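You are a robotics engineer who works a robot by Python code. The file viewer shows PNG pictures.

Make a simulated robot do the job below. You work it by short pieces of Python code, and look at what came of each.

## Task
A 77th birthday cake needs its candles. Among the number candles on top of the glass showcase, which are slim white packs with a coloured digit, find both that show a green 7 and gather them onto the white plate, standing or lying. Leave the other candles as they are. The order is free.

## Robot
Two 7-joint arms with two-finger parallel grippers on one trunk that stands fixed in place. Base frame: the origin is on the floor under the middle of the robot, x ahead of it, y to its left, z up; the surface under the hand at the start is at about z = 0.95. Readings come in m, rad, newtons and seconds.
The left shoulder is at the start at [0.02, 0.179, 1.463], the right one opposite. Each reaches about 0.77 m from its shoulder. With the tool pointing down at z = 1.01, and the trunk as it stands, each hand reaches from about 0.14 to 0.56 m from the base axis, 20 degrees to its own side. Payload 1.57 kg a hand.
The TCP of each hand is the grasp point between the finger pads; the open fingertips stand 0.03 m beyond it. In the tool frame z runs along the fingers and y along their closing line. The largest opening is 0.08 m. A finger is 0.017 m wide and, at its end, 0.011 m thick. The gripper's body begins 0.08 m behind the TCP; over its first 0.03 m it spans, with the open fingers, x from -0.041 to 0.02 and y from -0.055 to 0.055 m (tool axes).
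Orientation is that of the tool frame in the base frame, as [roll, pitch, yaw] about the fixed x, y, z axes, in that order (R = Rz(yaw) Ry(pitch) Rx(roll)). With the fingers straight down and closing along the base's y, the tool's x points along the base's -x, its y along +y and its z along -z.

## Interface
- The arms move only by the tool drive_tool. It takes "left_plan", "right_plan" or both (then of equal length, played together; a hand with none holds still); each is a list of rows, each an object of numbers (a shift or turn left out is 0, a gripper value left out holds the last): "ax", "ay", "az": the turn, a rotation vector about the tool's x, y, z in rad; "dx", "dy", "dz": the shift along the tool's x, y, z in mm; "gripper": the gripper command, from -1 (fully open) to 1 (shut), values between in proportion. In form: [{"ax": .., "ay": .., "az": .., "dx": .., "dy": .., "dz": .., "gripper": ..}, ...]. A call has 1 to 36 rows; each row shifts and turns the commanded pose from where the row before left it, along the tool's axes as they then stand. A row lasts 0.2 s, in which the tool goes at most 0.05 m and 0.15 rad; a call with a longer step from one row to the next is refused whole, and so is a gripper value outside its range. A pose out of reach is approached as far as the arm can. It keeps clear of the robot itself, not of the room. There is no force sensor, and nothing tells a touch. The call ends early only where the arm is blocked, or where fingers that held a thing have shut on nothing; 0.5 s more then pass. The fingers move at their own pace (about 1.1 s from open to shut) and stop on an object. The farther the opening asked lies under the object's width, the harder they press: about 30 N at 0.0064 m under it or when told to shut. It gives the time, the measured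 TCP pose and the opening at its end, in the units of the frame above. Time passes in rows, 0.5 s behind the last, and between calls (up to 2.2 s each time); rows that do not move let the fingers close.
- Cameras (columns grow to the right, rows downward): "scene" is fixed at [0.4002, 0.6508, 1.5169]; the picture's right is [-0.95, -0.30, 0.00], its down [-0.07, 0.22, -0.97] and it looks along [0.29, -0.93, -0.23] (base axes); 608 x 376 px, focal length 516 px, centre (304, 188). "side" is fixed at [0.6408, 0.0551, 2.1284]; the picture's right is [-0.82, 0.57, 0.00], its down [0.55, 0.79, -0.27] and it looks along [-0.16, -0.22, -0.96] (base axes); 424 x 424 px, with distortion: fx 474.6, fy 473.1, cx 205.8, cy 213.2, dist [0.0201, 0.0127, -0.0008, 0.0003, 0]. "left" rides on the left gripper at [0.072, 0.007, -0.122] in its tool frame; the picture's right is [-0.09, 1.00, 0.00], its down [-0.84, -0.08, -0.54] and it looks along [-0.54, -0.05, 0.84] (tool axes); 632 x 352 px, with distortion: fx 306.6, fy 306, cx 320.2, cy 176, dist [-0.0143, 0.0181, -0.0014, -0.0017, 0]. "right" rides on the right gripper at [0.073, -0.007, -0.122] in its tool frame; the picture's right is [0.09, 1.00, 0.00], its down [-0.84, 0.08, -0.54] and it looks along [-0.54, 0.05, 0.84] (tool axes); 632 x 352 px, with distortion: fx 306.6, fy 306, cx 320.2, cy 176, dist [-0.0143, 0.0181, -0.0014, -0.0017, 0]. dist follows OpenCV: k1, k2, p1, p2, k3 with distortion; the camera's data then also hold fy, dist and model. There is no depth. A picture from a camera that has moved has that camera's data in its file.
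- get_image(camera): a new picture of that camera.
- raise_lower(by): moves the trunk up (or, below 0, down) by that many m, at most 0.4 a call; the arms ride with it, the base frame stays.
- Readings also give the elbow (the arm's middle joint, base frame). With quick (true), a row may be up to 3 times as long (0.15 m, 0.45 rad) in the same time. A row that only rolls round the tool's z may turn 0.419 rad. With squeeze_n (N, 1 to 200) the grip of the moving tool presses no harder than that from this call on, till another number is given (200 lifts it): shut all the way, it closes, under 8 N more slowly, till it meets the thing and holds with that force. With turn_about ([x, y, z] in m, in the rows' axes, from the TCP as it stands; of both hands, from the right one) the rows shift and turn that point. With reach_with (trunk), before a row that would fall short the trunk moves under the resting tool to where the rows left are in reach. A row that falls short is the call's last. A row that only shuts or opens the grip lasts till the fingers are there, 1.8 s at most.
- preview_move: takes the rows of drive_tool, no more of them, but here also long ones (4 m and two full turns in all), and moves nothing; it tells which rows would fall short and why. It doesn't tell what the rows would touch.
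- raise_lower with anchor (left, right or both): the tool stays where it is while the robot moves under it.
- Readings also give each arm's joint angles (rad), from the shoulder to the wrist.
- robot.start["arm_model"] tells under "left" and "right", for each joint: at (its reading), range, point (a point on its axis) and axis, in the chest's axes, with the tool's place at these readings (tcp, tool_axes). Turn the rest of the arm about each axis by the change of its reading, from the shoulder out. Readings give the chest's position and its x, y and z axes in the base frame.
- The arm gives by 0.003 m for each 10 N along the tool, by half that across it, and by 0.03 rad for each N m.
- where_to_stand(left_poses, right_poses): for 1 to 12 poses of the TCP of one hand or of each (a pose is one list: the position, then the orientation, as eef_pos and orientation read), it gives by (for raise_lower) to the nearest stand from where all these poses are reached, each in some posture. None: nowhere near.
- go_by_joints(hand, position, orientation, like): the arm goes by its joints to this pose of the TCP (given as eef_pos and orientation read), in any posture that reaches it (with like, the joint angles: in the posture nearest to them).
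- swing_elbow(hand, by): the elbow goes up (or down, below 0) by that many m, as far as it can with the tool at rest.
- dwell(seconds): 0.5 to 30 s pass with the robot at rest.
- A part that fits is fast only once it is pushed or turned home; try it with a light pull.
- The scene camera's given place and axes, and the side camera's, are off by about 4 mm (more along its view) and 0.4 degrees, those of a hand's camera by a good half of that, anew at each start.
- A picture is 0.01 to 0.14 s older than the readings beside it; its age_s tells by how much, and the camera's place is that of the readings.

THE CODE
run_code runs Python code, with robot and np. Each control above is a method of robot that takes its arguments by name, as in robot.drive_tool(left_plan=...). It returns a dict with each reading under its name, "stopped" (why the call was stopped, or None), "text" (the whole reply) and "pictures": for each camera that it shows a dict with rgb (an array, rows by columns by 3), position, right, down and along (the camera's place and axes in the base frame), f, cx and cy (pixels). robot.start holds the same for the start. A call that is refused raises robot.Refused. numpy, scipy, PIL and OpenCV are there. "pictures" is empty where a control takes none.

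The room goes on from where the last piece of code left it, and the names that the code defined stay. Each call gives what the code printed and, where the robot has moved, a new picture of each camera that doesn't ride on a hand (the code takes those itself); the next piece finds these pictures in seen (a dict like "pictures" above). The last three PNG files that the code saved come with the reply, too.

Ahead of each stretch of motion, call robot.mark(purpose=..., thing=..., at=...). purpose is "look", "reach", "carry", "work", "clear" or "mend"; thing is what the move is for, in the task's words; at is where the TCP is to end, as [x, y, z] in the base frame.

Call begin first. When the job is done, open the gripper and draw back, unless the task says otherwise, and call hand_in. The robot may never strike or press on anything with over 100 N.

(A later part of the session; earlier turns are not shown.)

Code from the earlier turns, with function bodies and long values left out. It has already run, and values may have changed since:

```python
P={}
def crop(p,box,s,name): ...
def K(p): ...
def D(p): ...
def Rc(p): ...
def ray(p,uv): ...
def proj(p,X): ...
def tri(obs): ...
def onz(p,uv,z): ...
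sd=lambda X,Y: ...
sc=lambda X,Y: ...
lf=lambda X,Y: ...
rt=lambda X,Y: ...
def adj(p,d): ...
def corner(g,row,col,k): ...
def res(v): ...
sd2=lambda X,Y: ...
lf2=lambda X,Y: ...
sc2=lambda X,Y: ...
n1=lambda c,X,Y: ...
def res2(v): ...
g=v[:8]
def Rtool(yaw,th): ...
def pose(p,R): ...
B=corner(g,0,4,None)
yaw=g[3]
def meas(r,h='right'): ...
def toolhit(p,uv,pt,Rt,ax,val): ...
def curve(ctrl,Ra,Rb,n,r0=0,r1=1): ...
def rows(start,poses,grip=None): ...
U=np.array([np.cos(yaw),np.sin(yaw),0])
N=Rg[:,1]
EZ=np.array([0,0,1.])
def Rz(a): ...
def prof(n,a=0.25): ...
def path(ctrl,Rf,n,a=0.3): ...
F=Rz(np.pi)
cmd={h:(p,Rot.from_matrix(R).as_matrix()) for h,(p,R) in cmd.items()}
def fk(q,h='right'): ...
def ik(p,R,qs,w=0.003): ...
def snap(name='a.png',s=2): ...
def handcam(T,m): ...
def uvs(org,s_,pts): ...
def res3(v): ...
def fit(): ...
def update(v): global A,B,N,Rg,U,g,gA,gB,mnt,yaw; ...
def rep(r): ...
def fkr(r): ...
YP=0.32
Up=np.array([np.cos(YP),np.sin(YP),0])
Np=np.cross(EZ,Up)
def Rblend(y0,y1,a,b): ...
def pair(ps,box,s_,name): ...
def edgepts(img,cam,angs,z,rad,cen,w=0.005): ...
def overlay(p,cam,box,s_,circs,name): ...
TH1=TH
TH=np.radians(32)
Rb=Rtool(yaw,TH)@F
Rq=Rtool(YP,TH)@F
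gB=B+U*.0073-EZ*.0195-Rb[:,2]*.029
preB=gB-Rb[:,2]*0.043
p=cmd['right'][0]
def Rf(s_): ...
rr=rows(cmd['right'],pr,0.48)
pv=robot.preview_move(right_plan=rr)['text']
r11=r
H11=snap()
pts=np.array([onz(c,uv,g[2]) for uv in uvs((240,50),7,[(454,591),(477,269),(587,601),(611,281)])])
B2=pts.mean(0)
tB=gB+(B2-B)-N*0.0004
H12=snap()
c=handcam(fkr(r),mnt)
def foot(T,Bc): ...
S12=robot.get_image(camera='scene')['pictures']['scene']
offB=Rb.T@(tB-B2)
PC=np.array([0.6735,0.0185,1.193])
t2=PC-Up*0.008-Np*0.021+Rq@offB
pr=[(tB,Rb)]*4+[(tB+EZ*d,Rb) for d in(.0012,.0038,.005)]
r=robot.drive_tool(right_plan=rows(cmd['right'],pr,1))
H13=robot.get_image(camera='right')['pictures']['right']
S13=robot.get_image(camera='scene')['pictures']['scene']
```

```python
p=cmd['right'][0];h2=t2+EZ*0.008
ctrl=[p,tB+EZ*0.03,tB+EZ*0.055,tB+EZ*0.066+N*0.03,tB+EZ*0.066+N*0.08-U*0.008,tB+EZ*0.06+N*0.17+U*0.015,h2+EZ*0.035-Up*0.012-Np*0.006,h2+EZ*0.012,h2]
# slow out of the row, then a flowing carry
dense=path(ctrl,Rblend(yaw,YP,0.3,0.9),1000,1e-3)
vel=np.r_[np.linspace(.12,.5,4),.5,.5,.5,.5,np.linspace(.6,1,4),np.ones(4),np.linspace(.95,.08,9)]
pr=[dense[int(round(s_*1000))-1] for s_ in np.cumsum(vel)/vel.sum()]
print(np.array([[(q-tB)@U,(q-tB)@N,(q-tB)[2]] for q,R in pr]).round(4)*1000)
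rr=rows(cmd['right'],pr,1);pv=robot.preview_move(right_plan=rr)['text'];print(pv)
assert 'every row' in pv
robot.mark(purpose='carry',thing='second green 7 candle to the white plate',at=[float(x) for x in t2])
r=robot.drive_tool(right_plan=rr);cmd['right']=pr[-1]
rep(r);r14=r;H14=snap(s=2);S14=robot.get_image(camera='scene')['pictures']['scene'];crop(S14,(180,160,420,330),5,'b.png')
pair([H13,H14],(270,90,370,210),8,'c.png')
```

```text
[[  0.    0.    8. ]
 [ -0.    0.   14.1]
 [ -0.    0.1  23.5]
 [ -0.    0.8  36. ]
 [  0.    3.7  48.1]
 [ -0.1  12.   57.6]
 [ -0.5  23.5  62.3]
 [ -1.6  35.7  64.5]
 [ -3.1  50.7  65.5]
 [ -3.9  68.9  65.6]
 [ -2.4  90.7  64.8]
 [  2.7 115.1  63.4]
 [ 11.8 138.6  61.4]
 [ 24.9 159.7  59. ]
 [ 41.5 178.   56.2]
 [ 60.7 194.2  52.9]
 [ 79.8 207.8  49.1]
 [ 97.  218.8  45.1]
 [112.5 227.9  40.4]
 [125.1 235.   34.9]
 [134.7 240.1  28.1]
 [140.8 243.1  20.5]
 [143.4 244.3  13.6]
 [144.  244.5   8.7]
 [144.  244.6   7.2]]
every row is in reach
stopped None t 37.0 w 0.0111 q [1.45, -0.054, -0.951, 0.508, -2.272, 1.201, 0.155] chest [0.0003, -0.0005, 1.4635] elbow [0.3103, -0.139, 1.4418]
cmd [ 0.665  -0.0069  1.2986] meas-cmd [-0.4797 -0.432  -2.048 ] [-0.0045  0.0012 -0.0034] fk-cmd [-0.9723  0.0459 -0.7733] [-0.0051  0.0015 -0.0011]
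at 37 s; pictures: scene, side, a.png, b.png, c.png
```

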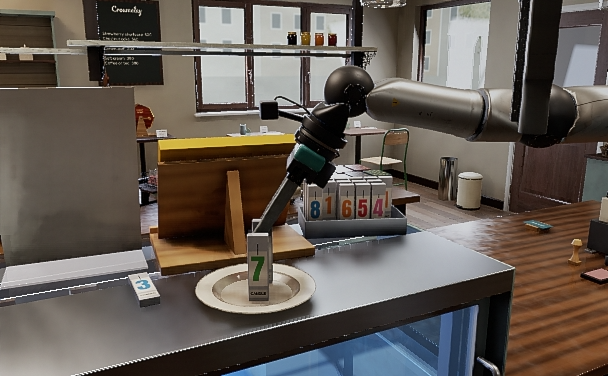

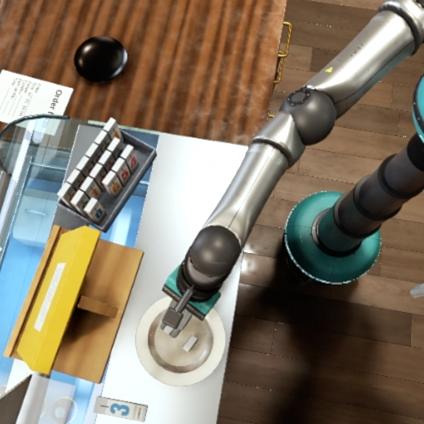

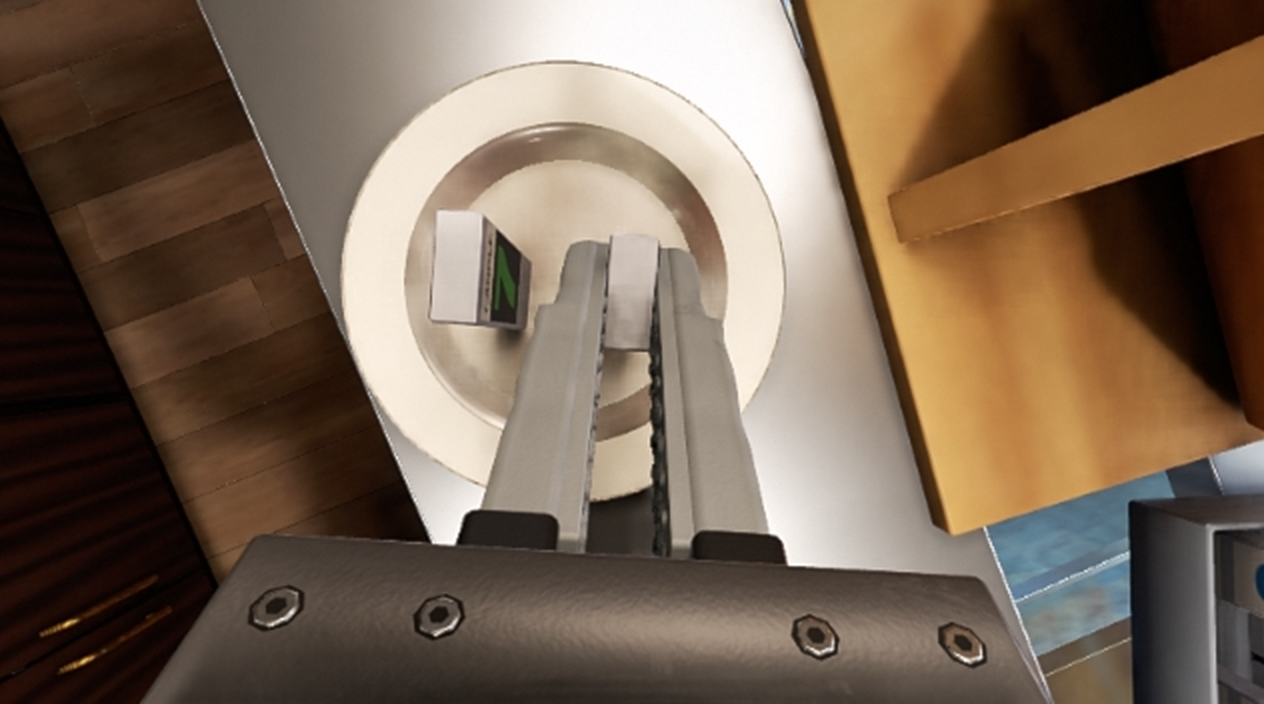

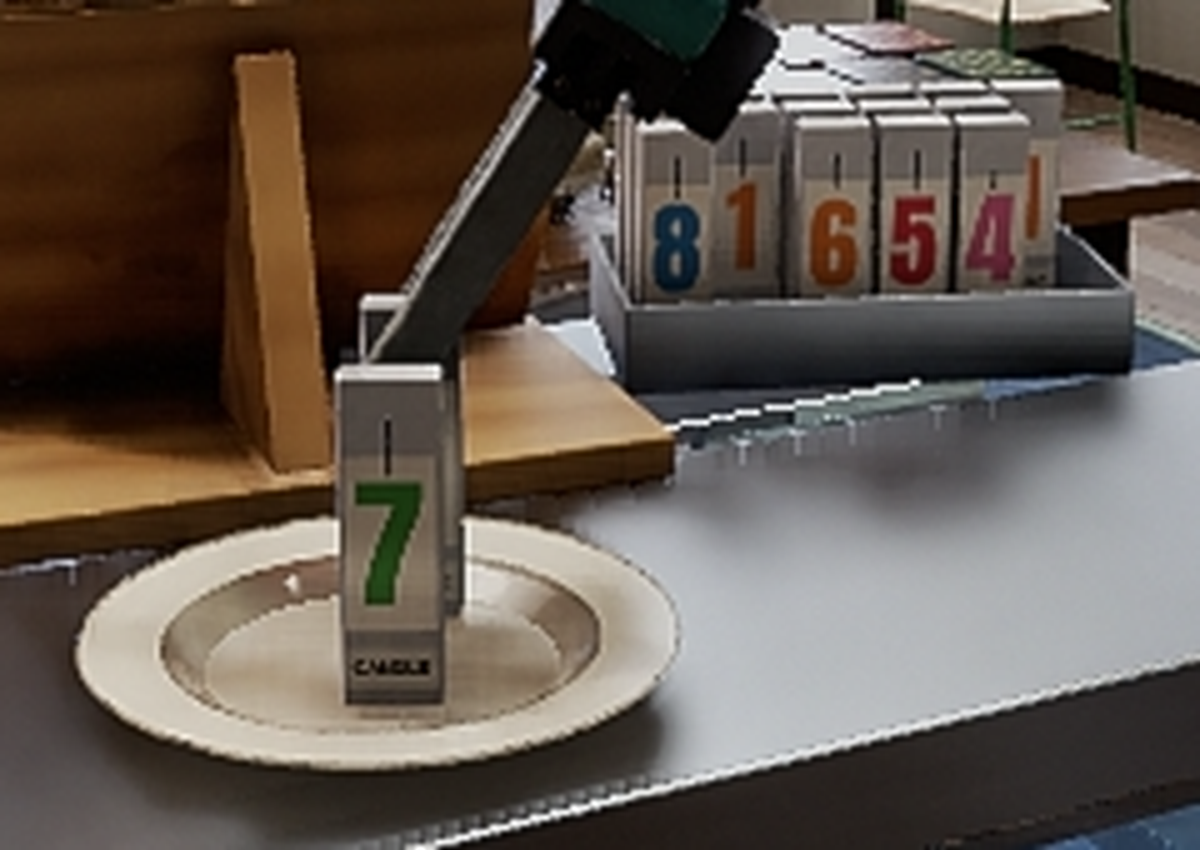

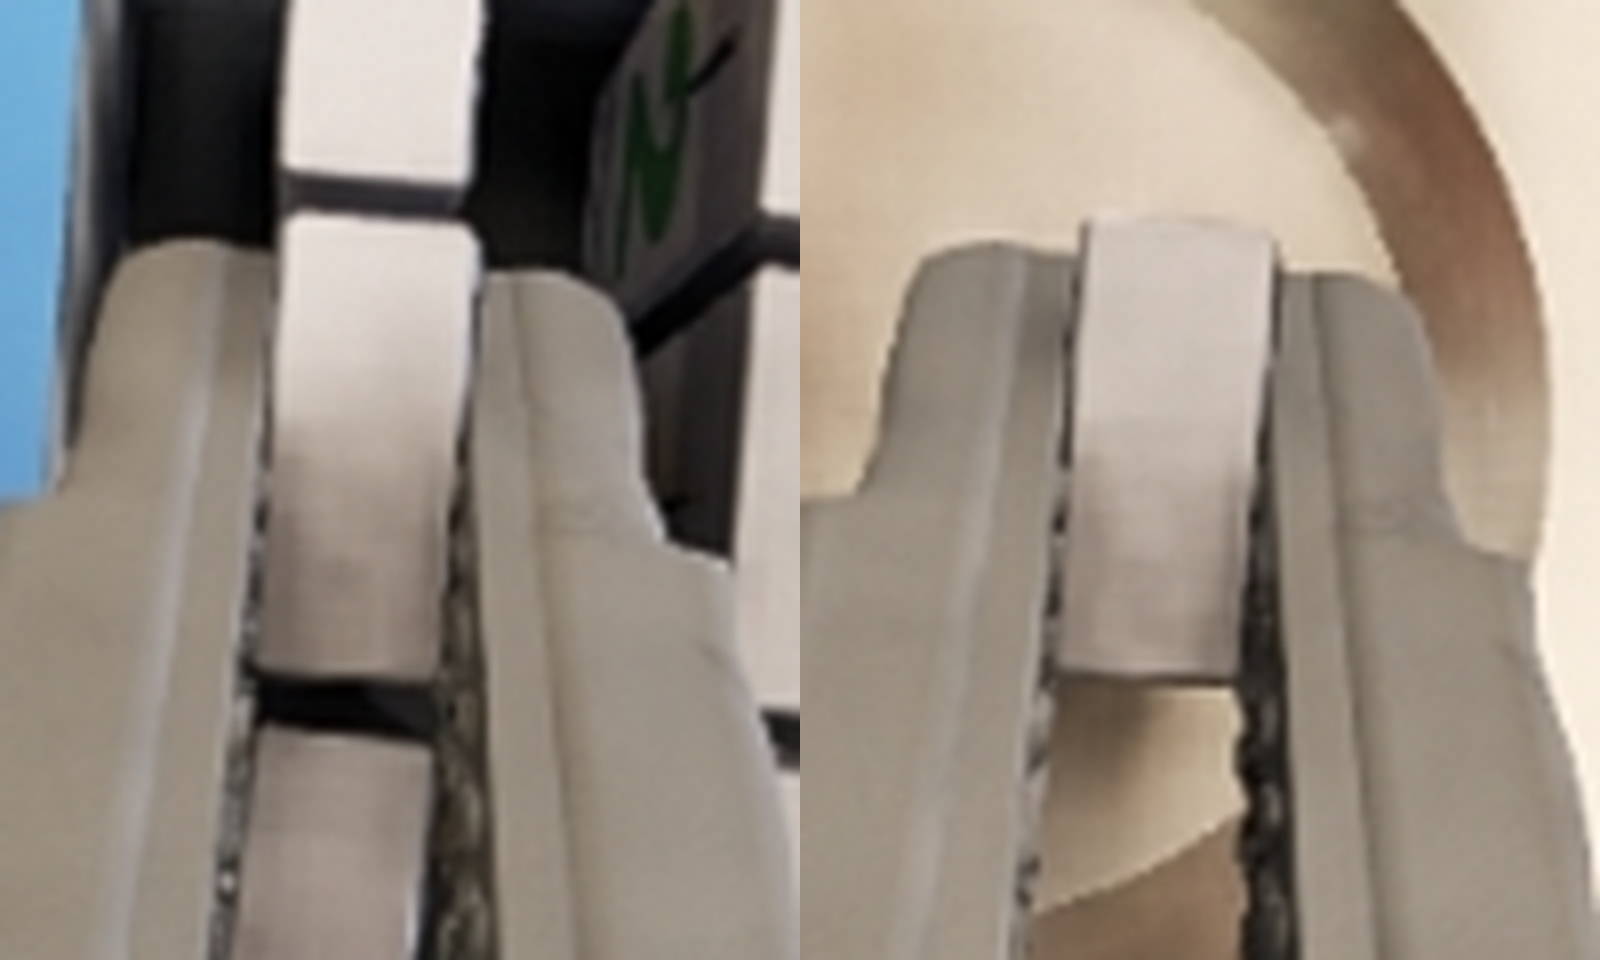

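```python
p=cmd['right'][0];t2=p-EZ*0.0083
robot.mark(purpose='carry',thing='second green 7 candle to the white plate',at=[float(x) for x in t2])
pr=[(p-EZ*d/1000,Rq) for d in[2,5,7.2,8.3]]
r=robot.drive_tool(right_plan=rows(cmd['right'],pr,1));cmd['right']=pr[-1];rep(r)
S15=robot.get_image(camera='scene')['pictures']['scene']
assert r['stopped'] is None and abs(fkr(r)[0][2]-1.291)<0.0015
end=t2-Rq[:,2]*0.11-Up*0.06
pr=[(t2,Rq)]*2+path([t2,t2-Rq[:,2]*0.05,t2-Rq[:,2]*0.09,end],Rq,12,0.45)
rr=rows(cmd['right'],pr,[0.64,0.44]+[0.44]*6+[0.1,-0.25,-0.6,-1,-1,-1])
pv=robot.preview_move(right_plan=rr)['text'];print(pv);assert 'every row' in pv
robot.mark(purpose='clear',thing='both green 7 candles on the white plate',at=[float(x) for x in end])
r=robot.drive_tool(right_plan=rr);cmd['right']=pr[-1];rep(r)
H16=snap();S16=robot.get_image(camera='scene')['pictures']['scene'];D16=robot.get_image(camera='side')['pictures']['side']
crop(S16,(120,130,420,330),4,'b.png');pair([P['side'],D16],(0,105,240,424),3,'c.png')
```

```text
stopped None t 38.0 w 0.0111 q [1.438, -0.051, -0.955, 0.51, -2.274, 1.187, 0.155] chest [0.0, -0.0006, 1.4635] elbow [0.3086, -0.1424, 1.4395]
cmd [ 0.665  -0.0069  1.2903] meas-cmd [-1.3797 -0.132   1.352 ] [-0.0027 -0.0014 -0.0039] fk-cmd [-0.2089 -0.8054  1.1959] [-0.0048 -0.0013 -0.0011]
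every row is in reach
stopped None t 41.2 w 0.0795 q [1.347, 0.337, -0.867, 1.501, -2.218, 1.703, 0.552] chest [0.0003, -0.0006, 1.463] elbow [0.2967, -0.2527, 1.416]
cmd [ 0.5527 -0.0441  1.3836] meas-cmd [-1.4936 -1.9216 -0.4333] [ 0.0003  0.0006 -0.0027] fk-cmd [-1.0466 -0.4952 -0.1362] [-0.0002 -0.0004 -0.0044]
at 41 s; pictures: scene, side, a.png, b.png, c.png
```

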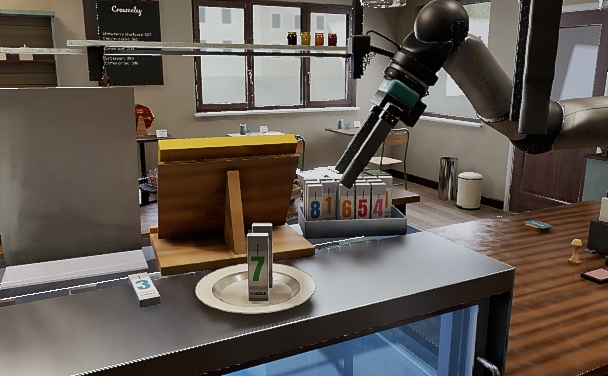

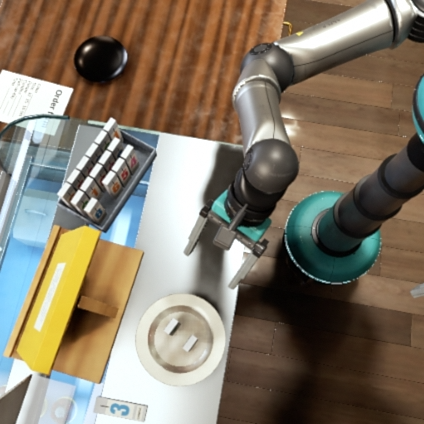

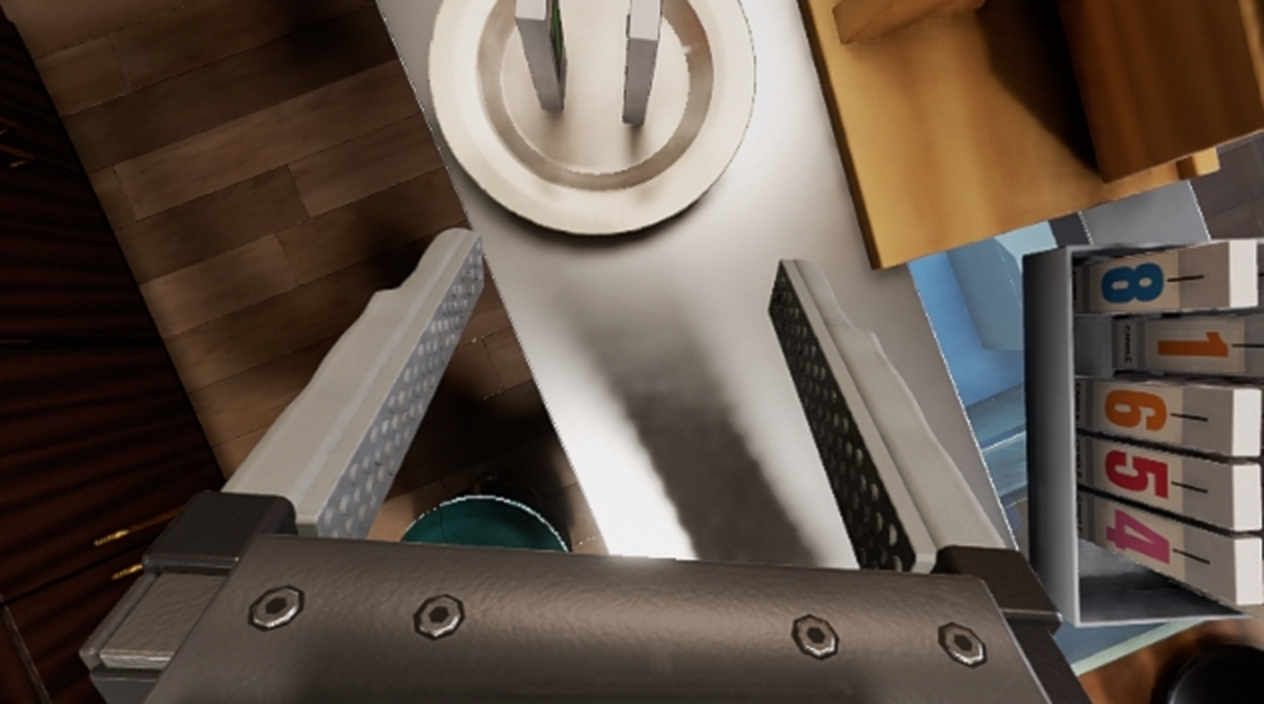

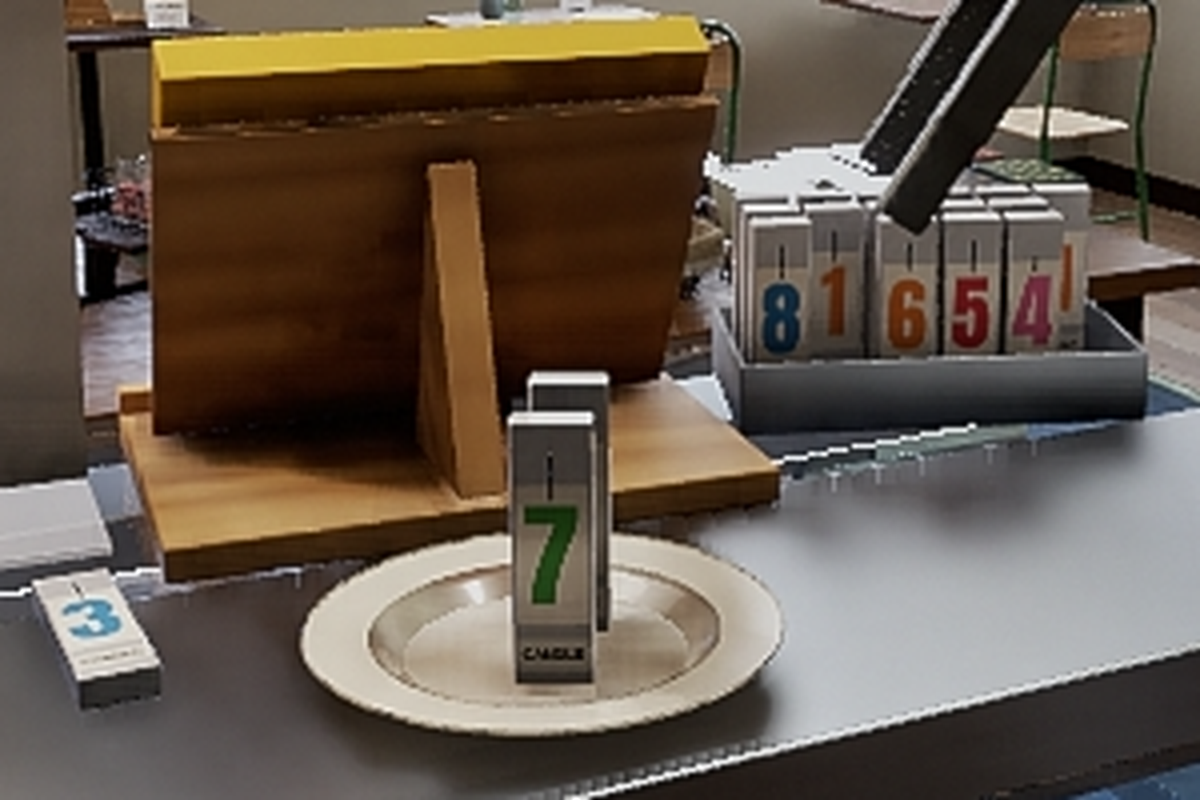

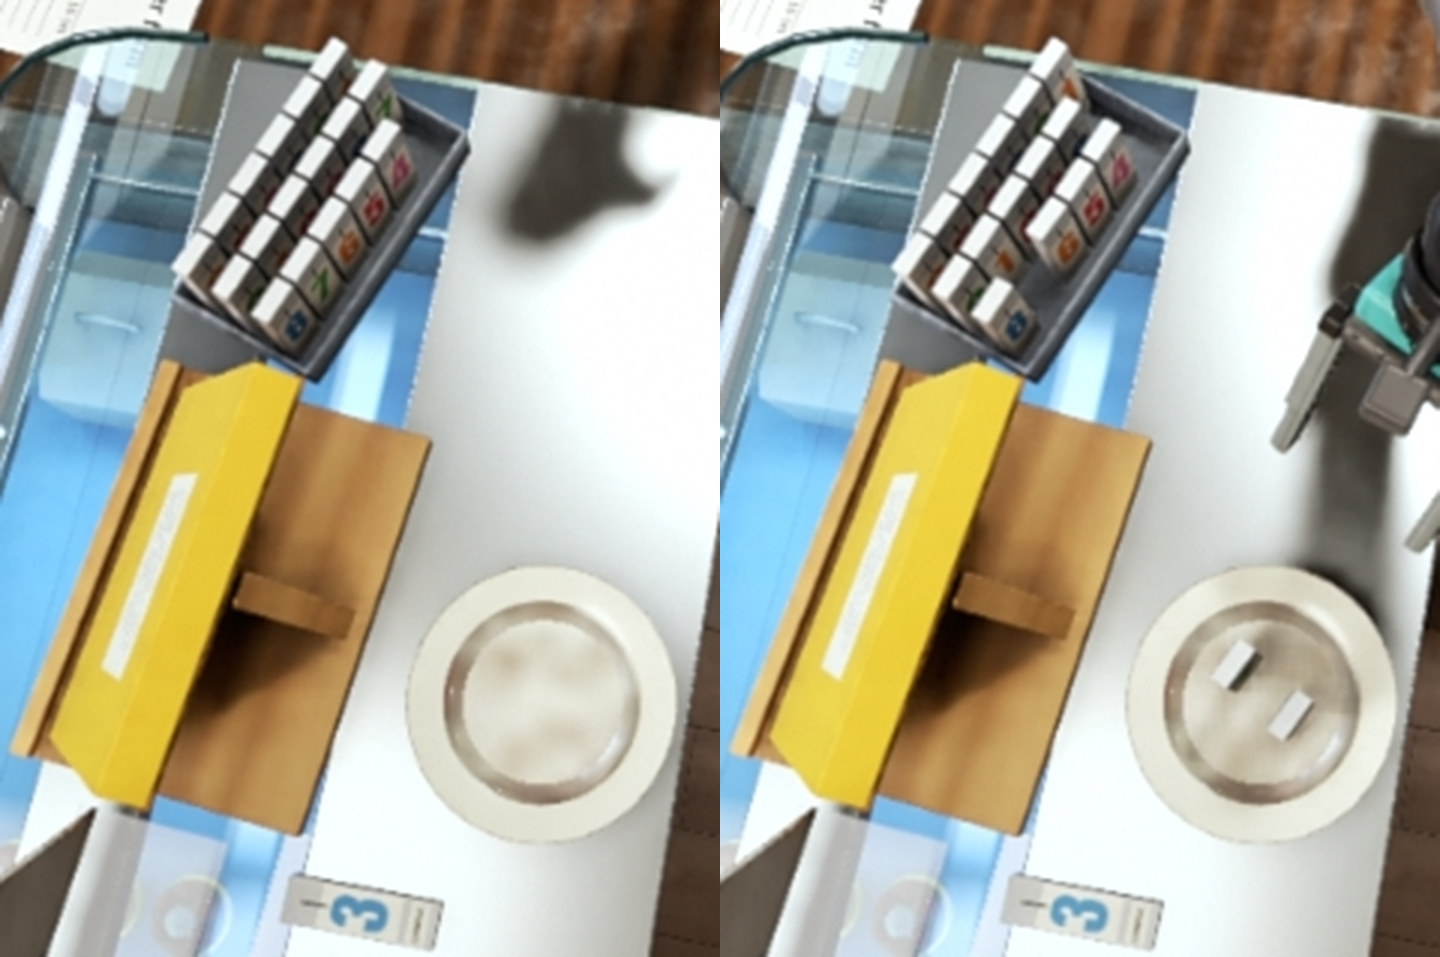

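Request:
hand_in()

```text
Handed in.
```

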